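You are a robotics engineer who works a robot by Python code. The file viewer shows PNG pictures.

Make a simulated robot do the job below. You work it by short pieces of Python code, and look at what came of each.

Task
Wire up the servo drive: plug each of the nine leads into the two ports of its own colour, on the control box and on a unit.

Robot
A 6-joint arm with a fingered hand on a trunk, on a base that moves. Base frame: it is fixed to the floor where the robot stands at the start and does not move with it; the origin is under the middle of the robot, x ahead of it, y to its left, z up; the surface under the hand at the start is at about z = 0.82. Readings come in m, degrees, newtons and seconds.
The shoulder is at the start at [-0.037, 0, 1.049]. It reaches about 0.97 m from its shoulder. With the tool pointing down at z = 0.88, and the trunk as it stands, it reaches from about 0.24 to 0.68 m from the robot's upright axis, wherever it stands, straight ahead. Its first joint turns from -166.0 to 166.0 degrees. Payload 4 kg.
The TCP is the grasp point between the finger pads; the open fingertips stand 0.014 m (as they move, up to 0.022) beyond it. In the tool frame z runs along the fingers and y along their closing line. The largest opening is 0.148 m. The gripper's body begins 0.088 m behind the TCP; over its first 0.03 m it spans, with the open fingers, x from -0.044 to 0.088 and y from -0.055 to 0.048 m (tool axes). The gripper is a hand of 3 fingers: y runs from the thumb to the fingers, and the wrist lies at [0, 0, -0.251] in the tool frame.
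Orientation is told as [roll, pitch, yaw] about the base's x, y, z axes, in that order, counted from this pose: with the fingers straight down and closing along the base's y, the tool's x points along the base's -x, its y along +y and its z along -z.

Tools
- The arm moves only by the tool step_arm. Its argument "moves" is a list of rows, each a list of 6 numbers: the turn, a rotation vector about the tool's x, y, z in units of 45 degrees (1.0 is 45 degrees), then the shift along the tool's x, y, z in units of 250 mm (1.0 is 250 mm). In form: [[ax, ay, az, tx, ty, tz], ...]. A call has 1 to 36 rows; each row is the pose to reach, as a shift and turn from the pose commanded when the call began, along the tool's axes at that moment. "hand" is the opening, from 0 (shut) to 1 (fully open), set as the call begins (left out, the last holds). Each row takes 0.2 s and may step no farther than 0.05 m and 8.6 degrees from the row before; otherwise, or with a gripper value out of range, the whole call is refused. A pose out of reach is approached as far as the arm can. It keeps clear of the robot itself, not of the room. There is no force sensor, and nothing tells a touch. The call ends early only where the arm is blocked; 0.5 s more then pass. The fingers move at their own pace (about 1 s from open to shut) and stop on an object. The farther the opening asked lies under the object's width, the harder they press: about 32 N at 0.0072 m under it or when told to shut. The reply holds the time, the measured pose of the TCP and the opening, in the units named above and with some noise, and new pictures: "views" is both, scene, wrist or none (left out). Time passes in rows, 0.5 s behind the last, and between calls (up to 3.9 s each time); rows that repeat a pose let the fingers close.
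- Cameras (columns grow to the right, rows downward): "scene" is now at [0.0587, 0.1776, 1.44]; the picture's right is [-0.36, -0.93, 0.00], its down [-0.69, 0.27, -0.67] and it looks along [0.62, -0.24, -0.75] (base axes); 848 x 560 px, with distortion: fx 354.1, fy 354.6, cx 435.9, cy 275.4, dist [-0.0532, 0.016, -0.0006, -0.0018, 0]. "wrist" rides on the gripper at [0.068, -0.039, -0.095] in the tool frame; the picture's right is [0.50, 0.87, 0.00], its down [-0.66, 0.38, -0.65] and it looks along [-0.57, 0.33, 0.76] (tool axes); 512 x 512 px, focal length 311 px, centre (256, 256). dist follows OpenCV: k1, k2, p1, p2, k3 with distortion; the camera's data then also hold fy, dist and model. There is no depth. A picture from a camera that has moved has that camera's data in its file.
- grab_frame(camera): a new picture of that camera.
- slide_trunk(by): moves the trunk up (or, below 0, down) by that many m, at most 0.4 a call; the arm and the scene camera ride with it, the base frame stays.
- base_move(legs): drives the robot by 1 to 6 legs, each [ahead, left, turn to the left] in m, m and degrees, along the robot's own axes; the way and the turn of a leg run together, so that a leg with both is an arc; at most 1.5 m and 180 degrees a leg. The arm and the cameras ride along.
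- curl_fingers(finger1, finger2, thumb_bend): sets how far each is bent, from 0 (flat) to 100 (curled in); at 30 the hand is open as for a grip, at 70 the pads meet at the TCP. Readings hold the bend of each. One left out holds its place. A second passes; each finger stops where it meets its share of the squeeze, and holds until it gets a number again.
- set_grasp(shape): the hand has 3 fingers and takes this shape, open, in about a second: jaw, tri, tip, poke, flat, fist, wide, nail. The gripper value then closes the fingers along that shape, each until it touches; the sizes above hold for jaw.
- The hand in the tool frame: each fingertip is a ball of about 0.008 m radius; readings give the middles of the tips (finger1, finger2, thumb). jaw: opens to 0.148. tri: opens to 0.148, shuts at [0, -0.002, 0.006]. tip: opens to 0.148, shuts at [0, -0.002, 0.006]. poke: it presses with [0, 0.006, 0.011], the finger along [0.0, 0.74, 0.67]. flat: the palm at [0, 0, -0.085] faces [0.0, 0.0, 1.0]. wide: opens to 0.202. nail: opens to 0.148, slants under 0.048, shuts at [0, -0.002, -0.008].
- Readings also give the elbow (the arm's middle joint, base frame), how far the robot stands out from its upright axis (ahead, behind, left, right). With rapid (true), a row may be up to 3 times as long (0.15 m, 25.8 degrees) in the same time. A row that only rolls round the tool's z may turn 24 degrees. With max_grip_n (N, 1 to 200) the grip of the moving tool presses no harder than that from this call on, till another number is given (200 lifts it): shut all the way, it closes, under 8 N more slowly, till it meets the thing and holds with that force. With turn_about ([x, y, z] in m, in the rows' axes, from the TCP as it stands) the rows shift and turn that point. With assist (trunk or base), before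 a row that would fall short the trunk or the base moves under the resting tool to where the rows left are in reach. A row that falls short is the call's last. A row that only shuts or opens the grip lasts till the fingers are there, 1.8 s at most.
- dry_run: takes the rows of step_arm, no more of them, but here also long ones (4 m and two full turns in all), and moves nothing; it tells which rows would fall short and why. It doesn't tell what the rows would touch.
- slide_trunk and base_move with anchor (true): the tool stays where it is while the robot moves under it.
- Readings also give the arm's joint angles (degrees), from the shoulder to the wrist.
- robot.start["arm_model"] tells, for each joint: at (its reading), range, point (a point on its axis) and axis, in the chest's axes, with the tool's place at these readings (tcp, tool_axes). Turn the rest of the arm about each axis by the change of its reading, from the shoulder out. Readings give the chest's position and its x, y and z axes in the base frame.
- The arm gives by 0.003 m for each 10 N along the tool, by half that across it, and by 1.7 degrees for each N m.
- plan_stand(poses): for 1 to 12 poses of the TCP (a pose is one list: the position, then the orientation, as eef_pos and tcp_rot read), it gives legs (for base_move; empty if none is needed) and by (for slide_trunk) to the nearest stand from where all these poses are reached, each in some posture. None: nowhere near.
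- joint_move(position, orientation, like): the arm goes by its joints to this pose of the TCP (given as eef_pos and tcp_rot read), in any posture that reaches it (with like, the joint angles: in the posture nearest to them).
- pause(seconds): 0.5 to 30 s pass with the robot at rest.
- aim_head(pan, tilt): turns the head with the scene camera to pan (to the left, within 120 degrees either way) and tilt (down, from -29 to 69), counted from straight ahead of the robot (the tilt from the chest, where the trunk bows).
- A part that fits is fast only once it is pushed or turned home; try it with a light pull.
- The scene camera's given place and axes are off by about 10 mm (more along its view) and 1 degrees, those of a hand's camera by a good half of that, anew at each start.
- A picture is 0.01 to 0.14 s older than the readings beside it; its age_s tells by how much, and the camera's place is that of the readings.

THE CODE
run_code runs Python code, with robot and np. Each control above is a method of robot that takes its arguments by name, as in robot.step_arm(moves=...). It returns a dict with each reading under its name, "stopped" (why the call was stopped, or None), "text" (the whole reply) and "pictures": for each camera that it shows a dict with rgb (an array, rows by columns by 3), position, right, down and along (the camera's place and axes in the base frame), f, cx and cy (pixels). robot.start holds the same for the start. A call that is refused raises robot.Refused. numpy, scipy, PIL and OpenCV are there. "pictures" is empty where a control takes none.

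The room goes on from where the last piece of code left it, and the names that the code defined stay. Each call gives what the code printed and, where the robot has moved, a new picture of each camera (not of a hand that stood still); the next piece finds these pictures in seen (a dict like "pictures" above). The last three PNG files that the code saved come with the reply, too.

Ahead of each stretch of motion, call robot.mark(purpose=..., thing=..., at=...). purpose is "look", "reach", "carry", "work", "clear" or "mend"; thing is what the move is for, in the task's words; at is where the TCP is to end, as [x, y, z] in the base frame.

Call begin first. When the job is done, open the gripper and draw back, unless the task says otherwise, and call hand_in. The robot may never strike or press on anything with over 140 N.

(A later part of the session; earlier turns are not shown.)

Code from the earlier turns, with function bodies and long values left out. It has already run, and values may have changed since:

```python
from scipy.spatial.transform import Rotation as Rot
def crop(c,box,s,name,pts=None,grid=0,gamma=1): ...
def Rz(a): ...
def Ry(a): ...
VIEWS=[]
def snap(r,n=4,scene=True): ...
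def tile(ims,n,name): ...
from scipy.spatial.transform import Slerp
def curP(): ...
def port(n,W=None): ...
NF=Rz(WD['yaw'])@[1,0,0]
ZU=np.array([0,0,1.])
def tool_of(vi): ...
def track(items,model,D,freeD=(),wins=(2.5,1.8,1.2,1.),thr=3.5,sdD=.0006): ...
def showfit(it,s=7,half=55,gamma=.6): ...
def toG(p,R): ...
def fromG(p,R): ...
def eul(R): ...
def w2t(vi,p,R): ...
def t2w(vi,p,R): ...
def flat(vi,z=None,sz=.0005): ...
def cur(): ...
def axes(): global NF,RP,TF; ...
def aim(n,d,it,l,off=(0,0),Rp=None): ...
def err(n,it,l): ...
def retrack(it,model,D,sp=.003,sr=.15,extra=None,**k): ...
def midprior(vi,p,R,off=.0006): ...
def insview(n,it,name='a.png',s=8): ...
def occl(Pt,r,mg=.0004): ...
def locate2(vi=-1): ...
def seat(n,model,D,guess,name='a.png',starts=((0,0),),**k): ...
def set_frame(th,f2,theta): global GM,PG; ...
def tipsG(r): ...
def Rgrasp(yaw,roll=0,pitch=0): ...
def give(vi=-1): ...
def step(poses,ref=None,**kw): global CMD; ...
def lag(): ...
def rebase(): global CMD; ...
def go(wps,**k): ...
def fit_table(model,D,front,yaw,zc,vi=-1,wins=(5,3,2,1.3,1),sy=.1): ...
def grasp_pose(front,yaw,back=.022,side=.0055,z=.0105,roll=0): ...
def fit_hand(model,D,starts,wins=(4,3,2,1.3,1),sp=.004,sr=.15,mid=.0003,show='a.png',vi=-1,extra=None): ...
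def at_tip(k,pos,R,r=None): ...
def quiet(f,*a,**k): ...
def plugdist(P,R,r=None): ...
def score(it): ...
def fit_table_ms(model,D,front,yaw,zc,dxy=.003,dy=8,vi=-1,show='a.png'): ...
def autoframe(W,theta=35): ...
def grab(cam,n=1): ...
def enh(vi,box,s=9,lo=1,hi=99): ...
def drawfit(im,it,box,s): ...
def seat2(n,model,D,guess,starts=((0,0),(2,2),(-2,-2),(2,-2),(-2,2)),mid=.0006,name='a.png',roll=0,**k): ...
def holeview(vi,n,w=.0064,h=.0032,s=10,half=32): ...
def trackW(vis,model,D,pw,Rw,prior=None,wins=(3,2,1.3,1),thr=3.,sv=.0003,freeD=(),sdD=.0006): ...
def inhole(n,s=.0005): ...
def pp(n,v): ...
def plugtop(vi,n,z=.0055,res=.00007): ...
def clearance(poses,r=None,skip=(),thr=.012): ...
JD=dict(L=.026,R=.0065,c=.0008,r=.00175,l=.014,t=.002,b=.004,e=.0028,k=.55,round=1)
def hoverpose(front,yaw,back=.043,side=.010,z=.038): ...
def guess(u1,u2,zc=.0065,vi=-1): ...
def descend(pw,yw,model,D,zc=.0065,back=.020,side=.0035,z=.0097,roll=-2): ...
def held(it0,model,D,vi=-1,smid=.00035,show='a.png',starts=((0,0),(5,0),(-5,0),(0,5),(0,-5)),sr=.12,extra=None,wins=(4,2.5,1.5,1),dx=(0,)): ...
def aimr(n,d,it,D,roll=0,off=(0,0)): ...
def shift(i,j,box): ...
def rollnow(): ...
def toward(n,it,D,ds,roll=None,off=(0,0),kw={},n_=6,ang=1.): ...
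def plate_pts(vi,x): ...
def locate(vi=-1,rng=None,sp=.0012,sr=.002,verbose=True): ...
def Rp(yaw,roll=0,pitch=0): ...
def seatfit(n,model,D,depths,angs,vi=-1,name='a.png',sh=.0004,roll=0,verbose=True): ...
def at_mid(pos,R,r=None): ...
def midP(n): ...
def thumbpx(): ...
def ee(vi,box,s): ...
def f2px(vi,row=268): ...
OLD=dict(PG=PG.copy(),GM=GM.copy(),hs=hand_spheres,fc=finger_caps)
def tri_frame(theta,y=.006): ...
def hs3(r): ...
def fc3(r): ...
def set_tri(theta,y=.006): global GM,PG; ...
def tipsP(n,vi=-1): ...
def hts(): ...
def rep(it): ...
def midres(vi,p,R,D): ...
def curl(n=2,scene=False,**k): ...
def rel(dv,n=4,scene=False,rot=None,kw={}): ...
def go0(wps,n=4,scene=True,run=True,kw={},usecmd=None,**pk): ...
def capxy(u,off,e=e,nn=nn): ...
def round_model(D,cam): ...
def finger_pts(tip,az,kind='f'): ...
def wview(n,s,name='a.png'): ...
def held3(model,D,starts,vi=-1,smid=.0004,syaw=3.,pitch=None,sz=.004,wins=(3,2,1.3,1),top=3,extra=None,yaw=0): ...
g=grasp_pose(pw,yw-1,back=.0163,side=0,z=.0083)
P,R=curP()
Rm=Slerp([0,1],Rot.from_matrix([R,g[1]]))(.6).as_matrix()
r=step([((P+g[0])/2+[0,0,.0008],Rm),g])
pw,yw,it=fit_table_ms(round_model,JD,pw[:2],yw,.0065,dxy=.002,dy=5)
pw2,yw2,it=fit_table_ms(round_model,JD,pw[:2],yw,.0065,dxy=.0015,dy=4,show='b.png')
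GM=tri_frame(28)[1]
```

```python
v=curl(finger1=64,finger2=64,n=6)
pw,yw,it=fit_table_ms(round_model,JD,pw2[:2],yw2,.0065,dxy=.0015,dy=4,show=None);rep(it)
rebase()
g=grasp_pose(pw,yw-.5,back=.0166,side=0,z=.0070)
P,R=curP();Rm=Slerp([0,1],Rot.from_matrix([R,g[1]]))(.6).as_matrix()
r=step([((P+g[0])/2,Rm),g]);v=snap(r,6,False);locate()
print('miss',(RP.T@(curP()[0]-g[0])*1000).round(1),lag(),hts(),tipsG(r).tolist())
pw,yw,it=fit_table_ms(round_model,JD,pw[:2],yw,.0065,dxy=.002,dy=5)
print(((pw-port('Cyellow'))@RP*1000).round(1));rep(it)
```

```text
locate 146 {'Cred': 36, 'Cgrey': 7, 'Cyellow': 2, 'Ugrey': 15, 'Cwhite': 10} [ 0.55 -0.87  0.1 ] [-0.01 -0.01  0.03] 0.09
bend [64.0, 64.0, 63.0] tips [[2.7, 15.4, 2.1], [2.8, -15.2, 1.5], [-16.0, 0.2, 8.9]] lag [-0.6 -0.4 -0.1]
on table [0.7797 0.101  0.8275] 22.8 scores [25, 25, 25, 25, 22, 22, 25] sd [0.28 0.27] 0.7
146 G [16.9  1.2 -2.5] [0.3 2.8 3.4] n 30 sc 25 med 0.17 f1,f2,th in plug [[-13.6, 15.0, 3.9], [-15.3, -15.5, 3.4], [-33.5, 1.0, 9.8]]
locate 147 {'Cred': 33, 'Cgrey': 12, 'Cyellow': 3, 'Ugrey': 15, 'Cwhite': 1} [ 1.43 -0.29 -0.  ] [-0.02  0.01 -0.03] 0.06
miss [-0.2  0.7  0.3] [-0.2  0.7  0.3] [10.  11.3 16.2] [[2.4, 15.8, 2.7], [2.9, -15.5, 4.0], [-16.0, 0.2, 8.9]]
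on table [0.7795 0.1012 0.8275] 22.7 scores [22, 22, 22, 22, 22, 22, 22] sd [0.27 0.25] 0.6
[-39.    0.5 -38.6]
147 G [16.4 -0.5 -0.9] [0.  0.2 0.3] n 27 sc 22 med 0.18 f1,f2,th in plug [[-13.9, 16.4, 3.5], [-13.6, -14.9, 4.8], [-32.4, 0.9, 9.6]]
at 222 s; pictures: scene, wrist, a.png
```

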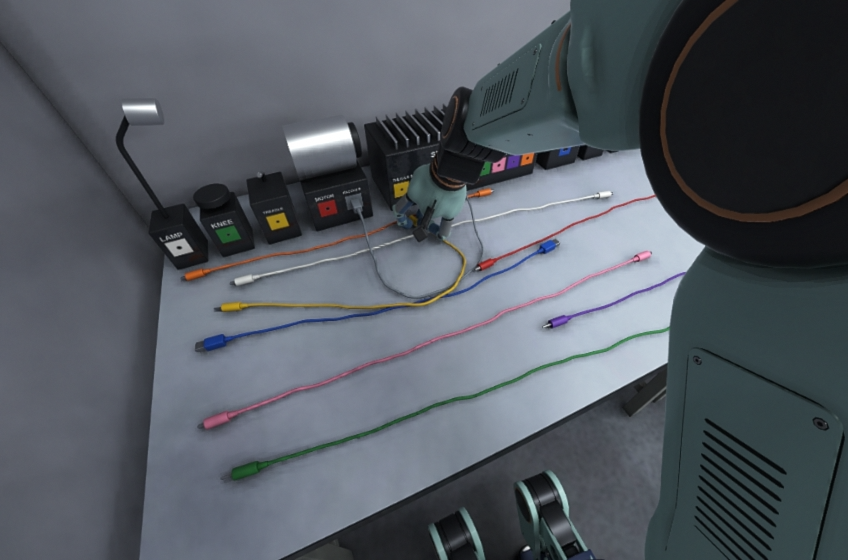

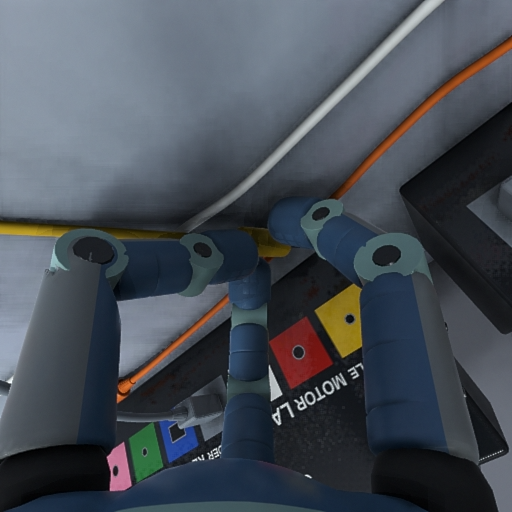

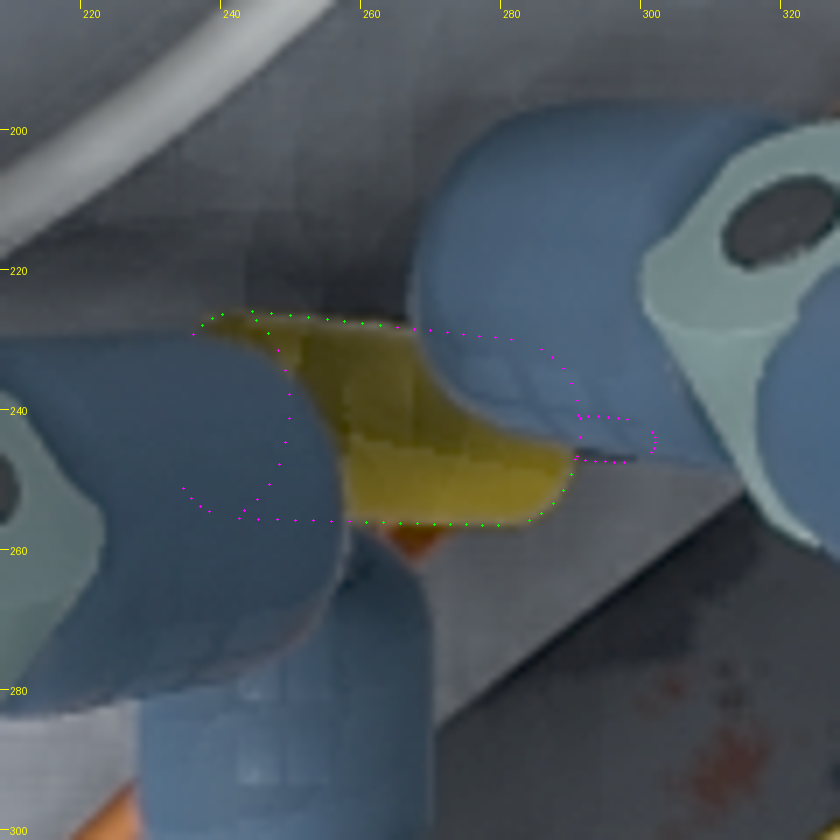

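```python
it0=it
v=curl(finger1=69,finger2=69,n=8)
print(hts())
pw2,yw2,it=fit_table_ms(round_model,JD,pw[:2],yw,.0065,dxy=.0015,dy=4,show='b.png')
print(((pw2-port('Cyellow'))@RP*1000).round(1));rep(it)
```

```text
locate 148 {'Cyellow': 1, 'Cred': 33, 'Ugrey': 15, 'Cgrey': 10} [0.78 0.51 0.28] [0.01 0.04 0.02] 0.07
bend [67.0, 66.0, 63.0] tips [[1.4, 11.1, -0.5], [1.1, -11.1, 0.3], [-16.0, 0.2, 8.9]] lag [-0.6  1.   2.3]
[ 8.8  9.6 18.1]
on table [0.7787 0.102  0.8275] 24.2 scores [15, 15, 14, 14, 14, 14, 13] sd [0.29 0.26] 0.7
[-39.8   1.4 -38.6]
148 G [16.2  0.2 -2.9] [0.1 0.3 1.9] n 18 sc 15 med 0.14 f1,f2,th in plug [[-14.5, 11.4, 2.3], [-15.5, -10.8, 3.1], [-32.3, 1.1, 11.6]]
at 223 s; pictures: scene, wrist, b.png
```

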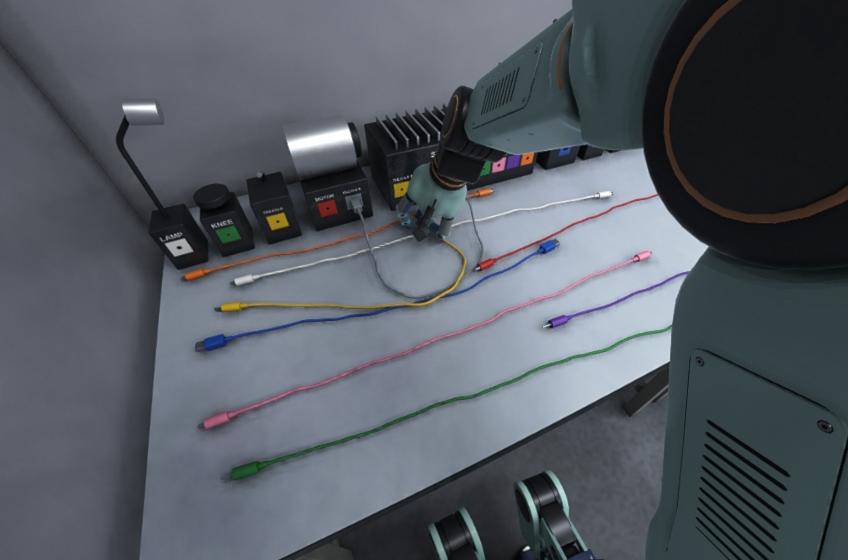

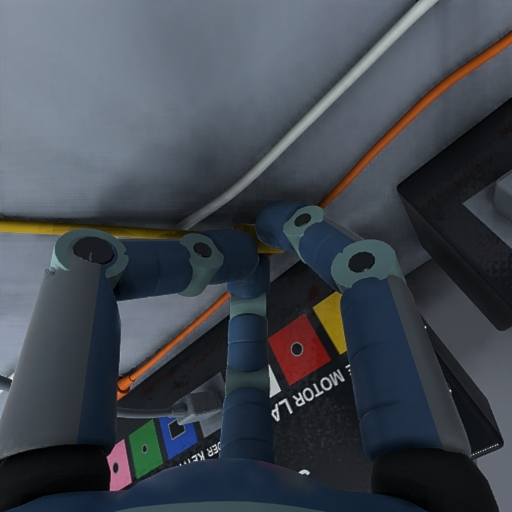

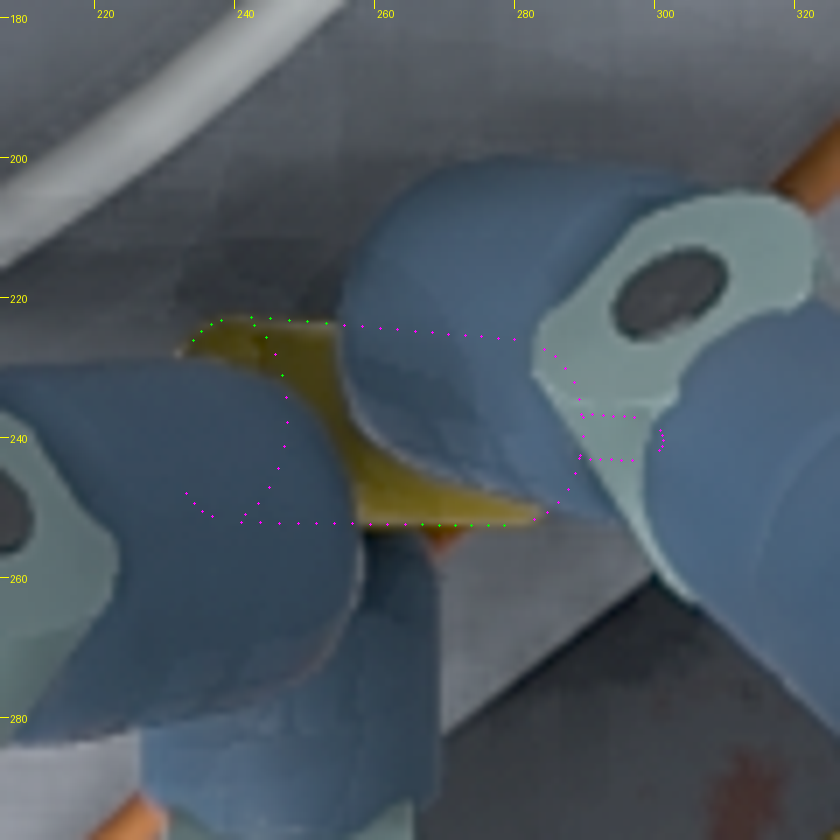

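```python
itT=it
tgt=aimr('Cyellow',.004,it,JD,roll=0)
robot.mark(purpose='carry',thing='yellow lead plug',at=[float(x) for x in tgt[0]])
P,R=curP()
v=go([(P+[0,0,.012],R),(tgt[0]-NF*.008-ZU*.008,tgt[1]),tgt],vmax=.014,usecmd=True,n=8,scene=False)
it=held3(round_model,JD,[(16.2,-2.9,0),(16,-1,-6),(15,-2.5,0)],yaw=1.5,syaw=2.)
err('Cyellow',it,JD['l']);tile([showfit(itT,7,45),showfit(it,7,45)],2,'a.png')
```

```text
clearance mm: {'table': (3.5, 'f1tip', 0)}
8 rows; q min [ -3.   8.  94.  -2.  33. -44.] max [ 4. 10. 99. 24. 35.  3.] err 0.0
locate 149 {'Cyellow': 4, 'Cred': 19, 'Ugrey': 28, 'Cgrey': 2} [ 0.54  0.85 -1.01] [ 0.08  0.04 -0.01] 0.13
miss mm [-0.8  0.5 -1. ] deg [0.  0.2 0.2] lag [-0.8  0.5 -1. ] bend [67.0, 67.0, 63.0] tips [[-1.2, 11.2, 0.4], [-0.9, -12.0, -1.3], [-16.0, 0.2, 8.9]]
149 G [14.5 -0.  -4.3] [-0.   1.6  1.3] n 19 sc 18 med 0.07 f1,f2,th in plug [[-15.6, 11.6, 4.3], [-15.8, -11.6, 2.6], [-30.9, 0.9, 12.4]]
149 G [14.6  0.  -4.2] [-0.   1.3  1.6] n 19 sc 18 med 0.06 f1,f2,th in plug [[-15.5, 11.6, 4.3], [-15.8, -11.6, 2.6], [-30.8, 1.0, 12.4]]
149 G [17.   0.1 -4.4] [0.  1.6 1.4] n 11 sc 10 med 0.05 f1,f2,th in plug [[-18.0, 11.6, 4.3], [-18.2, -11.6, 2.5], [-33.3, 0.9, 12.3]]
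tip vs Cyellow (in, left, up) mm [-6.56  0.31 -2.76] angles [ 0.   1.4 -0.3]
at 225 s; pictures: scene, wrist, a.png
```

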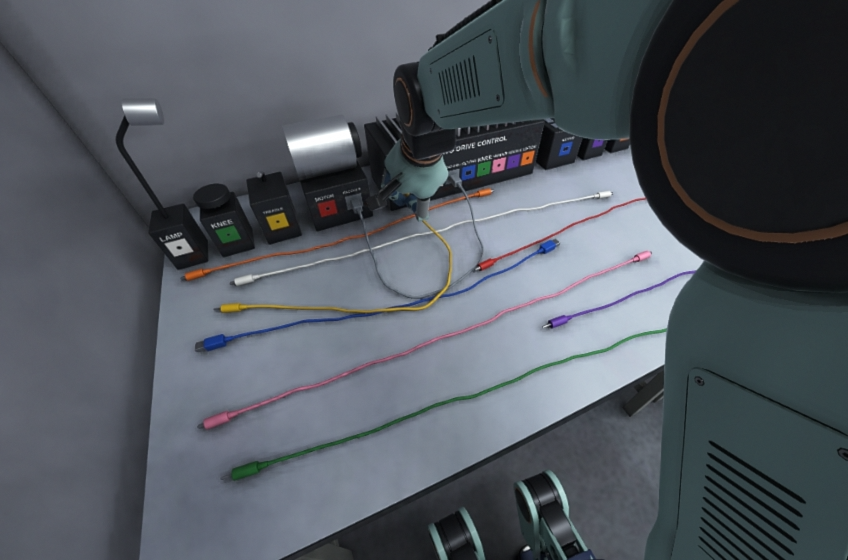

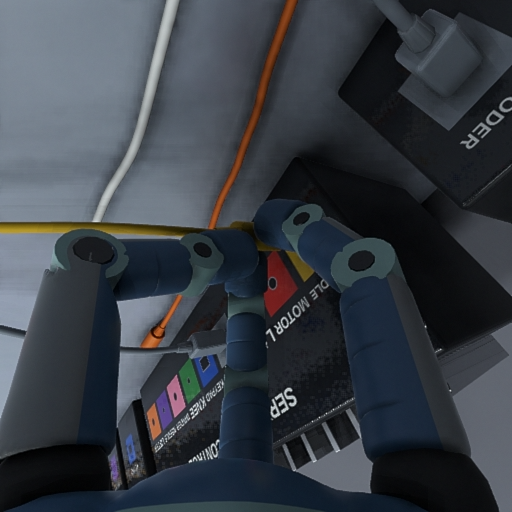

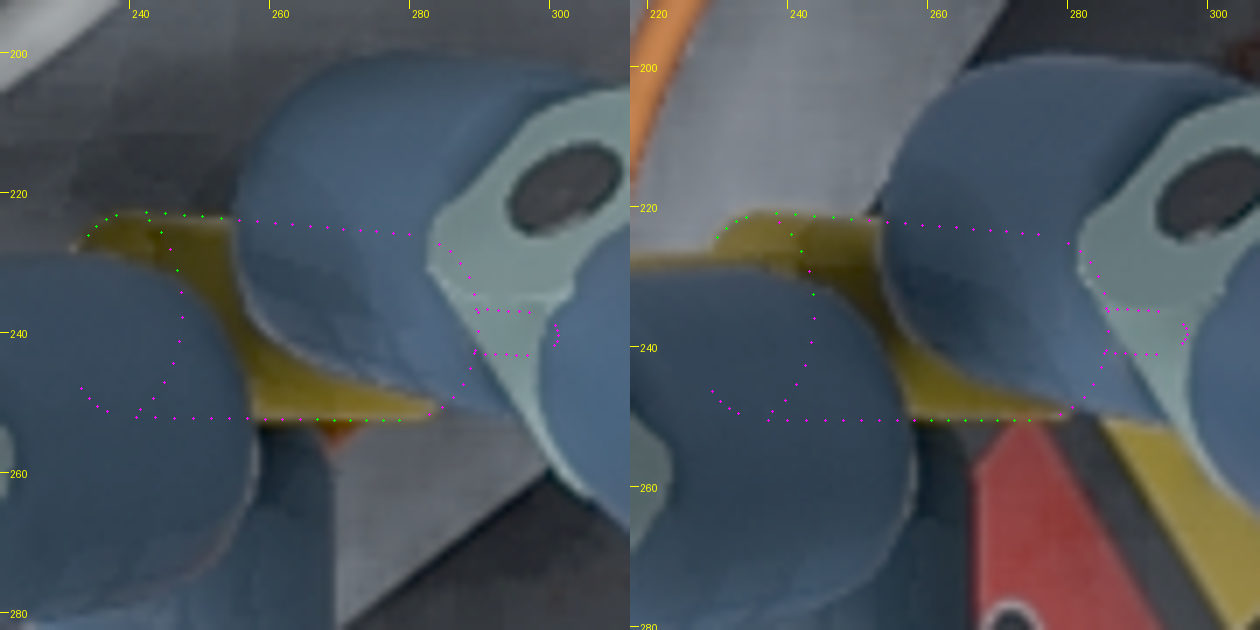

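```python
p,R=fromG(np.array([.0149,.0001,-.0040]),Rz(1.4)@Ry(.6));it=dict(it,p=p,R=R)
err('Cyellow',it,JD['l']);rebase()
robot.mark(purpose='work',thing='yellow lead plug',at=[float(x) for x in aimr('Cyellow',-.0134,it,JD)[0]])
v=toward('Cyellow',it,JD,[4,1.5],roll=0)
it1=dict(it,vi=len(VIEWS)-1);e=err('Cyellow',it1,JD['l'])
```

```text
tip vs Cyellow (in, left, up) mm [-6.16  0.44 -2.21] angles [ 0.   0.4 -0.2]
locate 150 {'Cyellow': 7, 'Cred': 17, 'Ugrey': 30, 'Cgrey': 10} [ 0.56 -0.66  0.21] [ 0.06  0.05 -0.  ] 0.11
miss [-0.3  0.2  0.5] lag [-0.3  0.2  0.5] tips [[-0.9, -12.0, -1.3], [-16.0, 0.2, 8.9]]
tip vs Cyellow (in, left, up) mm [-1.83  0.08  0.61] angles [ 0.2 -0.3 -0.3]
at 226 s; pictures: scene, wrist
```

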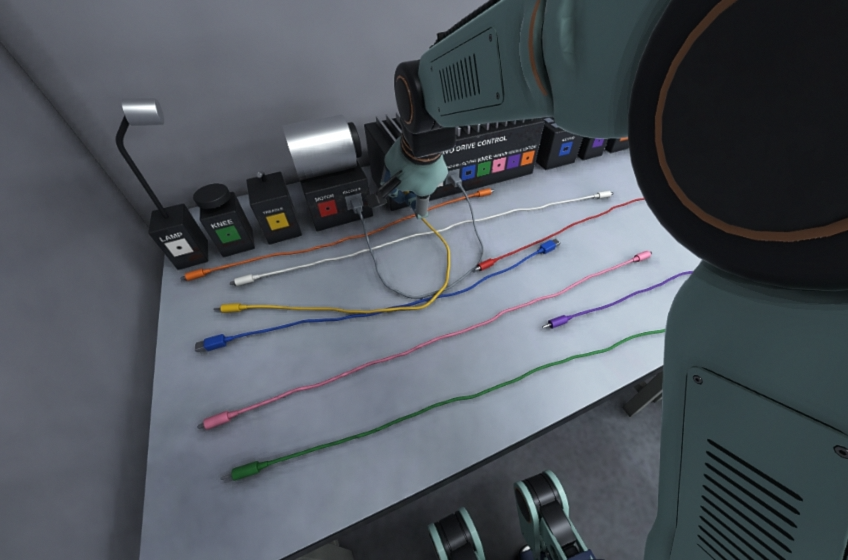

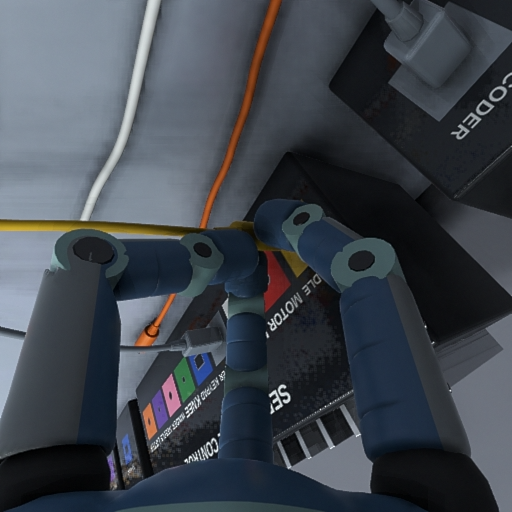

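```python
def cmpv(vis,name='a.png',box=(215,195,305,275),s=7):
    tile([crop(VIEWS[k]['w'],box,s,None,gamma=.6,grid=10) for k in vis],len(vis),name)
v=rel([(2,0,-.4),(4.3,0,-.4)],n=8)
it1=dict(it,vi=len(VIEWS)-1);e=err('Cyellow',it1,JD['l']);cmpv([-2,-1])
```

```text
locate 151 {'Cred': 13, 'Cgrey': 21, 'Cyellow': 7, 'Ugrey': 29, 'Cwhite': 1} [ 0.24 -0.74  0.33] [0.06 0.04 0.02] 0.11
moved [5.4  0.09 0.22] asked [ 4.3  0.  -0.4] lag [0.8 0.3 1.1] tips [[-1.2, 11.2, 0.4], [-0.9, -12.0, -1.3], [-16.0, 0.2, 8.9]]
tip vs Cyellow (in, left, up) mm [3.58 0.17 0.87] angles [ 0.2 -0.3 -0.3]
at 227 s; pictures: scene, wrist, a.png
```

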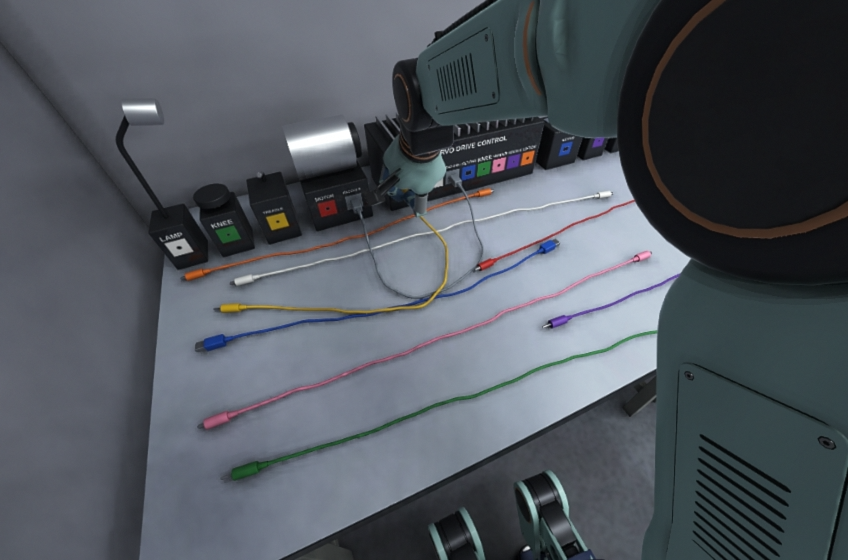

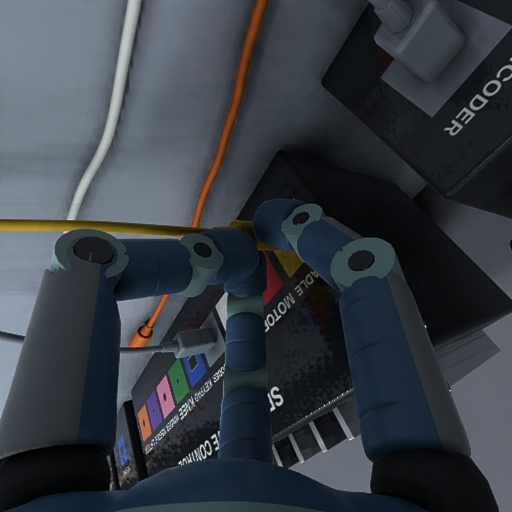

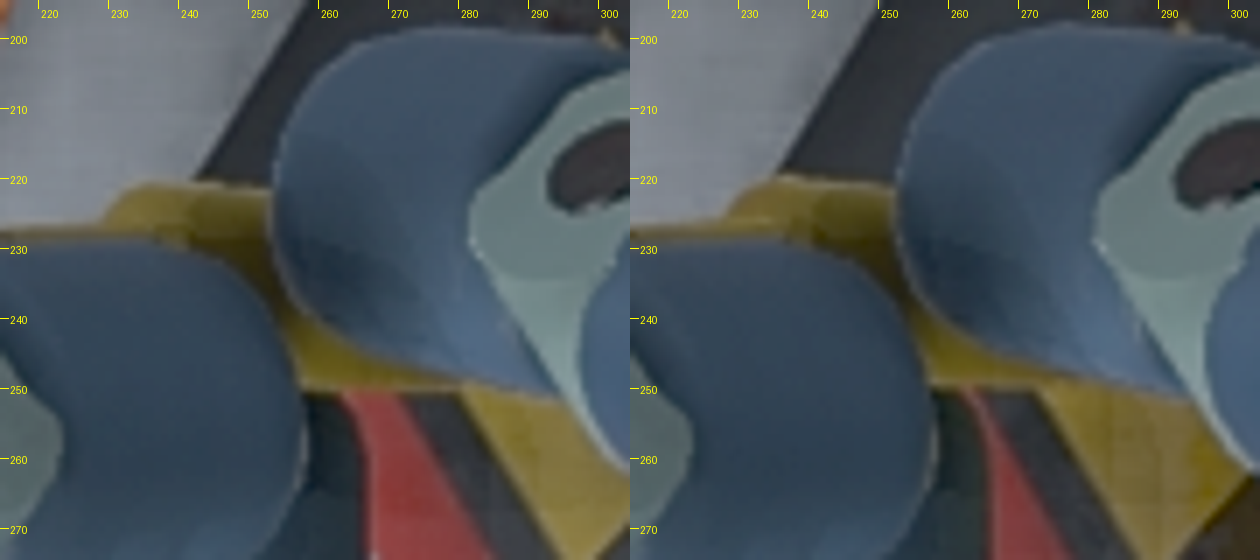

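```python
v=rel([(-.3,0,-.3),(-.6,0,-.6)],rot=(0,-5,0),n=8)
print(tipsP('Cyellow').tolist(),eul(RP.T@curP()[1]@GM.T))
s=seatfit('Cyellow',round_model,JD,[3,4.5],[(0,0),(0,-4)],name=None);cmpv([-2,-1])
```

```text
locate 152 {'Cred': 6, 'Cgrey': 23, 'Cyellow': 4, 'Ugrey': 28, 'Cwhite': 8} [0.85 0.52 0.1 ] [0.08 0.08 0.01] 0.1
moved [-0.75 -0.29  1.07] asked [-0.6  0.  -0.6] lag [0.6 0.  2.8] tips [[-2.8, 6.3, 1.1], [-2.7, -6.2, 0.7], [-16.0, 0.2, 8.9]]
[[-28.2, 6.7, 6.5], [-28.5, -5.8, 6.0], [-42.3, 0.9, 13.0]] [ 0.2 -5.6 -1.6]
score 3 med 0.32 depth 3.7 ang [ 0.4 -7.1 -4.4] rear [-35.5   2.8  -4.4] hole [ 0. -0.]
score 3 med 0.05 depth 3.4 ang [-0.1 -2.5  5.2] rear [-36.   -3.2  -1.6] hole [0. 0.]
score 3 med 0.11 depth 4.8 ang [ 0.2 -9.8 -1.8] rear [-34.2   1.1  -5.9] hole [0. 0.]
tips [[-28.2, 6.7, 6.5], [-28.5, -5.8, 6.0], [-42.3, 0.9, 13.0]]
at 228 s; pictures: scene, wrist, a.png
```

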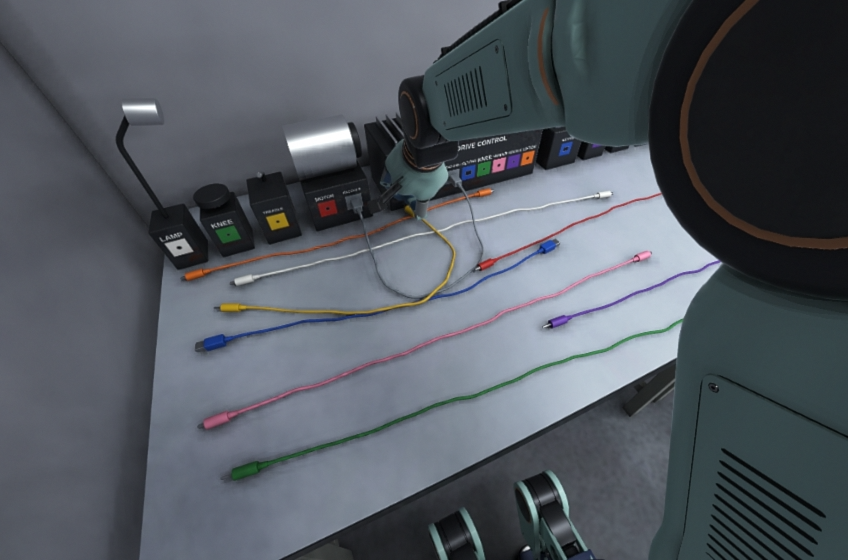

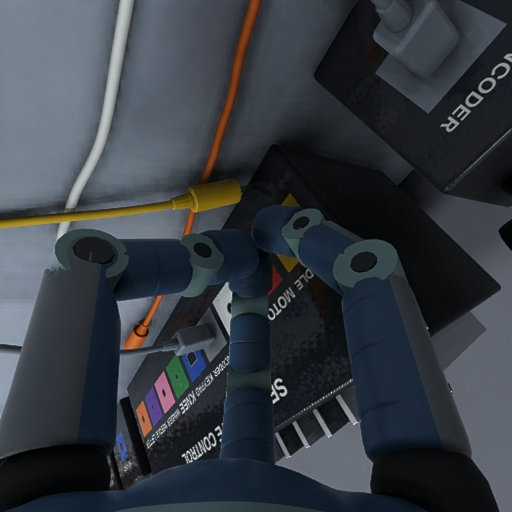

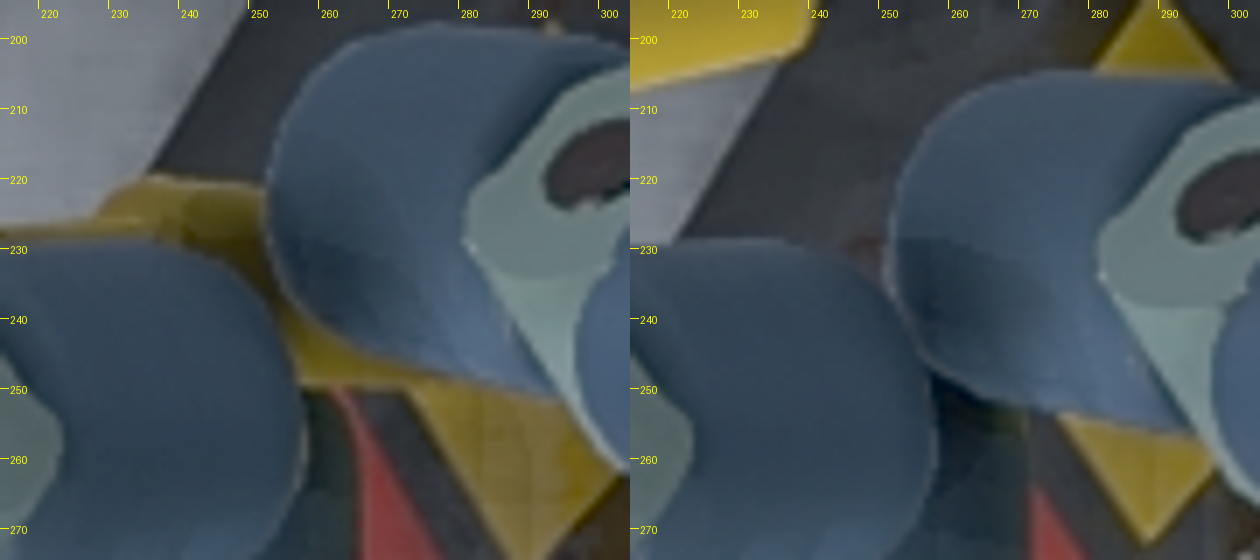

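```python
last=None
for i,v in enumerate(VIEWS):
    r=v['r'];key=(r.get('shape'),tuple(np.round(r.get('bend',[0,0,0]))))
    if last is None or key[0]!=last[0] or np.abs(np.array(key[1])-last[1]).max()>1.5:
        print(i,r.get('clock'),r.get('shape'),r.get('bend'),r.get('finger_gap'),np.round(r['eef_pos'],3).tolist(),np.round(r['tcp_rot']).tolist(),(np.array(r['fingertips'])*1000).round(0).astype(int).tolist());last=key
print(OLD)
```

```text
]]
22 35.2 fingers [100.0, 62.0, 57.0] 0.0359 [0.782, 0.189, 0.868] [0.0, 35.0, -163.0] [[-18, -9, -46], [-20, 12, 6], [0, -25, -2]]
24 38.3 fingers [100.0, 66.0, 68.0] 0.036 [0.789, 0.194, 0.871] [30.0, 25.0, -147.0] [[-18, -9, -46], [-9, 14, 5], [0, -9, 2]]
29 42.8 fingers [100.0, 61.0, 60.0] 0.0349 [0.794, 0.196, 0.872] [30.0, 25.0, -148.0] [[-18, -9, -46], [-22, 12, 6], [0, -20, 0]]
32 51.2 fingers [100.0, 73.0, 85.0] 0.03 [0.754, -0.281, 0.837] [28.0, 26.0, 132.0] [[-18, -9, -46], [-5, 2, -1], [0, 12, -13]]
33 52.2 fingers [100.0, 64.0, 62.0] 0.0333 [0.754, -0.281, 0.838] [28.0, 26.0, 132.0] [[-18, -9, -46], [-17, 10, 5], [0, -16, -2]]
40 69.0 fingers [100.0, 66.0, 62.0] 0.03 [0.745, -0.279, 0.835] [28.0, 26.0, 134.0] [[-18, -9, -46], [-10, 10, 7], [0, -14, -5]]
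41 70.0 fingers [100.0, 62.0, 66.0] 0.0284 [0.745, -0.28, 0.836] [28.0, 26.0, 134.0] [[-18, -9, -46], [-15, 16, 9], [0, -4, -7]]
43 76.9 fingers [93.0, 61.0, 64.0] 0.0263 [0.744, -0.282, 0.893] [18.0, 30.0, 149.0] [[-18, -11, -32], [-21, 13, 7], [0, -19, 4]]
44 78.2 fingers [100.0, 61.0, 37.0] 0.0381 [0.782, -0.28, 0.859] [20.0, 29.0, 150.0] [[-18, -10, -44], [-21, 13, 7], [0, -19, 4]]
46 80.7 fingers [100.0, 67.0, 37.0] 0.0385 [0.769, -0.28, 0.841] [20.0, 30.0, 144.0] [[-18, -10, -44], [-11, 6, 6], [0, -19, 4]]
50 87.6 fingers [100.0, 72.0, 37.0] 0.0395 [0.801, -0.008, 0.879] [18.0, 34.0, -152.0] [[-18, -10, -44], [-4, 4, 4], [0, -23, 5]]
54 92.3 fingers [100.0, 63.0, 36.0] 0.0401 [0.812, -0.013, 0.873] [2.0, 39.0, -160.0] [[-18, -10, -44], [-20, 12, 3], [0, -24, 4]]
55 97.5 jaw [71.0, 71.0, 68.0] 0.0065 [0.755, -0.008, 0.927] [19.0, 30.0, -147.0] [[6, 2, 5], [-5, 2, 4], [0, -8, 4]]
56 99.2 fingers [90.0, 61.0, 69.0] 0.0214 [0.755, -0.008, 0.927] [19.0, 30.0, -147.0] [[-18, -10, -24], [-21, 12, 6], [0, -10, 6]]
57 101.0 fingers [100.0, 61.0, 70.0] 0.0389 [0.778, -0.005, 0.872] [21.0, 28.0, -134.0] [[-17, -10, -45], [-21, 12, 6], [0, -11, 6]]
58 102.9 fingers [100.0, 71.0, 70.0] 0.0396 [0.78, -0.006, 0.873] [21.0, 28.0, -134.0] [[-18, -10, -46], [-7, 2, 2], [0, -11, 6]]
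59 104.2 fingers [100.0, 71.0, 34.0] 0.0399 [0.785, -0.008, 0.874] [21.0, 28.0, -134.0] [[-18, -10, -46], [-8, 1, 2], [0, -13, 6]]
71 118.2 fingers [100.0, 71.0, 70.0] 0.0394 [0.79, -0.008, 0.875] [21.0, 28.0, -127.0] [[-18, -10, -46], [-7, 3, 3], [0, -12, 6]]
73 121.0 fingers [100.0, 71.0, 34.0] 0.0409 [0.795, -0.008, 0.879] [21.0, 28.0, -127.0] [[-18, -10, -46], [-11, -4, 2], [0, -14, 7]]
74 123.0 fingers [100.0, 61.0, 70.0] 0.0394 [0.789, -0.007, 0.876] [21.0, 28.0, -127.0] [[-18, -10, -46], [-23, 11, 4], [-1, -12, 6]]
77 128.6 fingers [100.0, 79.0, 34.0] 0.0399 [0.709, -0.171, 0.84] [23.0, 28.0, 138.0] [[-18, -10, -46], [5, -5, -8], [-1, -12, 6]]
78 131.0 fingers [100.0, 72.0, 70.0] 0.0395 [0.709, -0.171, 0.856] [23.0, 28.0, 138.0] [[-18, -10, -46], [-5, 3, 0], [0, -12, 6]]
79 131.6 fingers [100.0, 67.0, 70.0] 0.0395 [0.709, -0.171, 0.856] [23.0, 28.0, 138.0] [[-18, -10, -46], [-12, 7, 4], [0, -12, 6]]
80 133.7 fingers [100.0, 62.0, 70.0] 0.0395 [0.71, -0.177, 0.839] [23.0, 27.0, 148.0] [[-18, -10, -46], [-20, 13, 5], [0, -12, 6]]
81 134.8 fingers [100.0, 64.0, 70.0] 0.0396 [0.709, -0.177, 0.84] [23.0, 27.0, 148.0] [[-18, -10, -46], [-16, 9, 6], [0, -12, 6]]
82 138.7 fingers [100.0, 66.0, 70.0] 0.0399 [0.781, 0.104, 0.876] [22.0, 29.0, -137.0] [[-18, -10, -46], [-15, 4, 7], [0, -12, 6]]
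83 139.7 fingers [100.0, 62.0, 70.0] 0.0399 [0.781, 0.104, 0.876] [22.0, 29.0, -137.0] [[-18, -10, -46], [-19, 12, 6], [0, -12, 6]]
86 145.0 fingers [100.0, 64.0, 34.0] 0.0401 [0.73, -0.112, 0.84] [23.0, 27.0, 168.0] [[-18, -10, -46], [-14, 8, 10], [0, -12, 7]]
92 153.1 fingers [100.0, 60.0, 34.0] 0.0401 [0.797, 0.105, 0.878] [23.0, 23.0, -147.0] [[-18, -10, -46], [-22, 13, 7], [0, -12, 8]]
95 156.7 fingers [100.0, 74.0, 34.0] 0.0405 [0.78, 0.093, 0.862] [22.0, 29.0, -128.0] [[-18, -10, -46], [-1, 0, 0], [0, -13, 7]]
96 158.9 fingers [100.0, 64.0, 34.0] 0.0401 [0.78, 0.093, 0.862] [22.0, 29.0, -128.0] [[-18, -10, -46], [-16, 10, 6], [0, -12, 7]]
99 161.5 fingers [100.0, 70.0, 34.0] 0.0404 [0.777, 0.089, 0.867] [22.0, 29.0, -128.0] [[-18, -10, -46], [-7, 4, 6], [0, -12, 7]]
100 163.1 fingers [100.0, 72.0, 34.0] 0.0403 [0.777, 0.089, 0.867] [22.0, 29.0, -128.0] [[-18, -10, -46], [-3, 2, 3], [0, -12, 7]]
102 165.7 fingers [100.0, 62.0, 34.0] 0.0404 [0.782, 0.094, 0.869] [21.0, 28.0, -140.0] [[-18, -10, -46], [-21, 13, 6], [0, -13, 7]]
106 170.8 fingers [100.0, 65.0, 34.0] 0.0404 [0.789, 0.092, 0.841] [19.0, 22.0, -116.0] [[-18, -10, -46], [-13, 9, 9], [0, -13, 7]]
110 176.0 fingers [100.0, 62.0, 34.0] 0.0407 [0.796, 0.103, 0.882] [22.0, 26.0, -142.0] [[-18, -10, -46], [-19, 11, 6], [0, -14, 7]]
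112 178.5 fingers [100.0, 66.0, 34.0] 0.0407 [0.772, 0.093, 0.869] [21.0, 28.0, -138.0] [[-18, -10, -46], [-12, 7, 8], [0, -14, 7]]
113 179.4 fingers [100.0, 69.0, 34.0] 0.0407 [0.772, 0.093, 0.869] [21.0, 28.0, -138.0] [[-18, -10, -46], [-8, 4, 6], [0, -14, 7]]
114 180.3 fingers [100.0, 71.0, 34.0] 0.0411 [0.771, 0.093, 0.869] [21.0, 28.0, -138.0] [[-18, -10, -46], [-5, 3, 4], [0, -16, 8]]
118 185.7 fingers [100.0, 69.0, 33.0] 0.0419 [0.776, 0.092, 0.869] [21.0, 29.0, -138.0] [[-18, -10, -46], [-9, 5, 6], [0, -16, 8]]
120 187.7 fingers [100.0, 72.0, 33.0] 0.042 [0.779, 0.092, 0.871] [21.0, 29.0, -138.0] [[-18, -10, -46], [-2, 3, 3], [0, -16, 8]]
122 189.9 fingers [100.0, 61.0, 33.0] 0.0418 [0.777, 0.09, 0.863] [21.0, 29.0, -138.0] [[-18, -10, -46], [-22, 11, 5], [0, -16, 8]]
124 192.6 fingers [71.0, 61.0, 69.0] 0.0022 [0.762, 0.096, 0.908] [21.0, 29.0, -138.0] [[12, 6, -4], [-22, 11, 5], [0, -5, -1]]
125 195.1 fingers [61.0, 61.0, 67.0] 0.0172 [0.781, 0.092, 0.896] [18.0, 0.0, -82.0] [[21, 12, 6], [-22, 11, 5], [1, -12, 6]]
126 196.0 fingers [61.0, 61.0, 65.0] 0.0214 [0.781, 0.092, 0.896] [18.0, 0.0, -82.0] [[21, 12, 6], [-22, 11, 5], [0, -17, 6]]
127 197.3 fingers [93.0, 61.0, 68.0] 0.0269 [0.781, 0.092, 0.896] [18.0, 0.0, -82.0] [[-19, -10, -32], [-22, 11, 5], [0, -13, 6]]
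128 197.8 fingers [99.0, 61.0, 68.0] 0.0352 [0.781, 0.092, 0.896] [18.0, 0.0, -82.0] [[-18, -10, -45], [-22, 11, 5], [1, -9, 2]]
130 199.2 fingers [100.0, 61.0, 75.0] 0.034 [0.781, 0.092, 0.896] [18.0, 0.0, -82.0] [[-17, -10, -46], [-22, 11, 5], [0, 0, -2]]
131 200.5 fingers [78.0, 61.0, 73.0] 0.0004 [0.781, 0.092, 0.896] [18.0, 0.0, -82.0] [[1, 2, -13], [-22, 11, 5], [0, -2, 1]]
132 201.1 fingers [71.0, 61.0, 72.0] 0.0001 [0.781, 0.092, 0.896] [18.0, 0.0, -82.0] [[11, 7, -4], [-22, 11, 5], [0, -2, 3]]
133 202.3 fingers [61.0, 61.0, 72.0] 0.012 [0.735, 0.095, 0.928] [18.0, -0.0, -82.0] [[21, 13, 5], [-22, 11, 5], [1, -5, 4]]
134 203.2 nail [31.0, 31.0, 32.0] 0.1386 [0.735, 0.095, 0.928] [18.0, -0.0, -82.0] [[70, 41, 6], [-70, 40, 7], [-1, -81, 6]]
135 208.8 nail [74.0, 74.0, 62.0] 0.0 [0.735, 0.095, 0.928] [18.0, -0.0, -82.0] [[7, 3, -7], [-6, 3, -6], [0, -10, -8]]
136 209.9 fingers [61.0, 61.0, 64.0] 0.0152 [0.735, 0.095, 0.928] [18.0, -0.0, -82.0] [[21, 13, 6], [-22, 12, 6], [1, -5, -9]]
140 214.5 fingers [68.0, 66.0, 64.0] 0.006 [0.784, 0.097, 0.865] [27.0, -0.0, -81.0] [[11, 5, 8], [-12, 6, 8], [1, -5, -9]]
142 217.2 fingers [62.0, 61.0, 64.0] 0.0139 [0.758, 0.098, 0.834] [24.0, -0.0, -82.0] [[20, 10, 7], [-20, 12, 8], [0, -4, -9]]
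145 220.3 fingers [67.0, 67.0, 63.0] 0.0075 [0.757, 0.091, 0.834] [31.0, -0.0, -71.0] [[12, 6, 7], [-13, 6, 7], [0, -5, -8]]
146 221.2 fingers [64.0, 64.0, 63.0] 0.0105 [0.756, 0.091, 0.833] [31.0, -0.0, -71.0] [[15, 8, 7], [-15, 8, 8], [0, -5, -8]]
148 223.2 fingers [67.0, 66.0, 63.0] 0.0065 [0.755, 0.093, 0.835] [28.0, -0.0, -68.0] [[11, 6, 9], [-11, 6, 8], [0, -5, -8]]
152 227.5 fingers [70.0, 70.0, 64.0] 0.0023 [0.784, 0.102, 0.876] [34.0, 0.0, -89.0] [[6, 3, 5], [-6, 3, 6], [0, -5, -8]]
{'PG': array([-0.0067, -0.0012,  0.0057]), 'GM': array([[ 0.6584,  0.4875,  0.5734],
       [ 0.5815, -0.8132,  0.0236],
       [ 0.4778,  0.3179, -0.8189]]), 'hs': <function hand_spheres at 0x7f0d7545fc40>, 'fc': <function finger_caps at 0x7f0d75430a40>}
at 228 s; pictures: none, as the robot has not moved
```

```python
for i,v in enumerate(VIEWS[:24]):
    r=v['r']
    print(i,r.get('clock'),r.get('shape'),r.get('bend'),np.round(r['eef_pos'],3).tolist(),np.round(r['tcp_rot']).tolist(),(np.array(r['fingertips'])*1000).round(0).astype(int).tolist())
tile([crop(VIEWS[k]['w'],(150,150,360,340),4,None,gamma=.6) for k in(135,136)],2,'a.png')
print(robot.start.keys());print(robot.start['text'][:3000])
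```

```text
0 0.0 jaw [30.0, 30.0, 30.0] [0.395, 0.093, 1.166] [0.0, 0.0, 0.0] [[71, 42, 6], [-72, 41, 6], [0, -82, 6]]
1 2.0 jaw [30.0, 30.0, 30.0] [0.565, 0.172, 1.166] [0.0, 0.0, -0.0] [[71, 42, 6], [-72, 41, 6], [0, -82, 6]]
2 4.5 jaw [30.0, 30.0, 30.0] [0.566, 0.172, 1.008] [0.0, -0.0, -0.0] [[71, 42, 6], [-72, 41, 6], [0, -82, 6]]
3 7.4 jaw [58.0, 58.0, 58.0] [0.757, 0.038, 0.891] [18.0, 28.0, -56.0] [[27, 15, 6], [-26, 15, 7], [0, -30, 6]]
4 8.7 fingers [92.0, 57.0, 40.0] [0.757, 0.038, 0.891] [18.0, 28.0, -56.0] [[-17, -9, -30], [-28, 16, 6], [1, -32, 5]]
5 11.3 fingers [100.0, 63.0, 63.0] [0.76, 0.044, 0.843] [19.0, 30.0, -52.0] [[-18, -10, -46], [-17, 10, 6], [0, -14, -2]]
6 12.6 fingers [100.0, 63.0, 55.0] [0.759, 0.044, 0.844] [19.0, 30.0, -52.0] [[-18, -10, -46], [-17, 10, 6], [0, -27, -3]]
7 13.6 jaw [71.0, 71.0, 46.0] [0.758, 0.045, 0.86] [19.0, 29.0, -52.0] [[8, 4, 2], [-6, 3, 1], [0, -60, 9]]
8 16.0 fingers [94.0, 60.0, 36.0] [0.758, 0.045, 0.86] [19.0, 30.0, -52.0] [[-19, -11, -34], [-23, 13, 6], [0, -18, 6]]
9 17.5 fingers [100.0, 60.0, 35.0] [0.749, 0.04, 0.842] [19.0, 30.0, -51.0] [[-18, -9, -46], [-23, 13, 6], [0, -18, 6]]
10 18.5 fingers [100.0, 61.0, 35.0] [0.751, 0.041, 0.84] [19.0, 30.0, -51.0] [[-18, -9, -46], [-21, 13, 6], [0, -18, 6]]
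11 19.6 fingers [100.0, 68.0, 36.0] [0.751, 0.041, 0.84] [19.0, 30.0, -51.0] [[-18, -9, -46], [-11, 6, 5], [0, -17, 5]]
12 23.5 fingers [100.0, 70.0, 35.0] [0.762, 0.188, 0.878] [16.0, 33.0, -152.0] [[-18, -9, -46], [-8, 4, 5], [0, -21, 7]]
13 25.3 fingers [100.0, 70.0, 35.0] [0.782, 0.181, 0.876] [0.0, 35.0, -163.0] [[-18, -9, -46], [-8, 4, 5], [0, -21, 7]]
14 26.4 fingers [100.0, 70.0, 35.0] [0.788, 0.184, 0.876] [0.0, 35.0, -163.0] [[-18, -9, -46], [-8, 4, 5], [0, -21, 7]]
15 27.6 fingers [100.0, 70.0, 35.0] [0.8, 0.183, 0.876] [0.0, 35.0, -163.0] [[-18, -9, -46], [-9, 4, 4], [0, -22, 6]]
16 28.8 fingers [100.0, 73.0, 35.0] [0.8, 0.185, 0.877] [0.0, 35.0, -163.0] [[-18, -9, -46], [-2, 6, 1], [0, -22, 6]]
17 29.6 fingers [100.0, 73.0, 35.0] [0.801, 0.184, 0.876] [0.0, 35.0, -163.0] [[-18, -9, -46], [-2, 6, 1], [0, -22, 6]]
18 30.5 fingers [100.0, 63.0, 35.0] [0.801, 0.186, 0.876] [0.0, 34.0, -163.0] [[-18, -9, -46], [-18, 12, 4], [0, -22, 7]]
19 31.7 fingers [100.0, 63.0, 35.0] [0.775, 0.189, 0.87] [0.0, 35.0, -163.0] [[-18, -9, -46], [-19, 11, 6], [1, -22, 7]]
20 33.0 fingers [100.0, 69.0, 65.0] [0.775, 0.189, 0.87] [0.0, 34.0, -163.0] [[-18, -9, -46], [-8, 5, 6], [1, -10, -3]]
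21 34.1 fingers [100.0, 68.0, 65.0] [0.779, 0.188, 0.872] [0.0, 35.0, -163.0] [[-18, -9, -46], [-8, 7, 6], [0, -9, -4]]
22 35.2 fingers [100.0, 62.0, 57.0] [0.782, 0.189, 0.868] [0.0, 35.0, -163.0] [[-18, -9, -46], [-20, 12, 6], [0, -25, -2]]
23 37.1 fingers [100.0, 62.0, 58.0] [0.791, 0.192, 0.871] [30.0, 25.0, -148.0] [[-18, -9, -46], [-20, 12, 6], [-1, -25, 0]]
dict_keys(['stopped', 'text', 'clock', 'eef_pos', 'tcp_rot', 'finger_gap', 'shape', 'bend', 'fingertips', 'joint angles', 'elbow', 'trunk travel left (down, up)', 'robot x, y, heading', 'stands out', 'chest position', 'chest axes', 'head pan, tilt', 'pictures', 'arm_model'])
clock: 0.0
eef_pos: [0.3954, 0.0934, 1.1663]
tcp_rot: [0.0, 0.0, 0.1]
finger_gap: 0.1479
shape: jaw
bend: [30.0, 30.0, 30.0]
fingertips: [[0.0711, 0.0415, 0.0058], [-0.0715, 0.0412, 0.0065], [-0.0002, -0.0815, 0.0059]]
joint angles: [-14.4, -1.1, 0.0, 86.5, -2.6, 84.6, -75.6]
elbow: [0.0562, 0.0067, 1.4114]
trunk travel left (down, up): [-0.2, 0.117]
robot x, y, heading: [0.0034, -0.0029, -0.1]
stands out: [0.479, 0.309, 0.356, 0.26]
chest position: [-0.0657, 0.0006, 1.0533]
chest axes: [[0.9839, 0.0, -0.1789], [0.0, 1.0, 0.0], [0.1789, 0.0, 0.9839]]
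head pan, tilt: [-21.4, 48.2]
at 228 s; pictures: a.png
```

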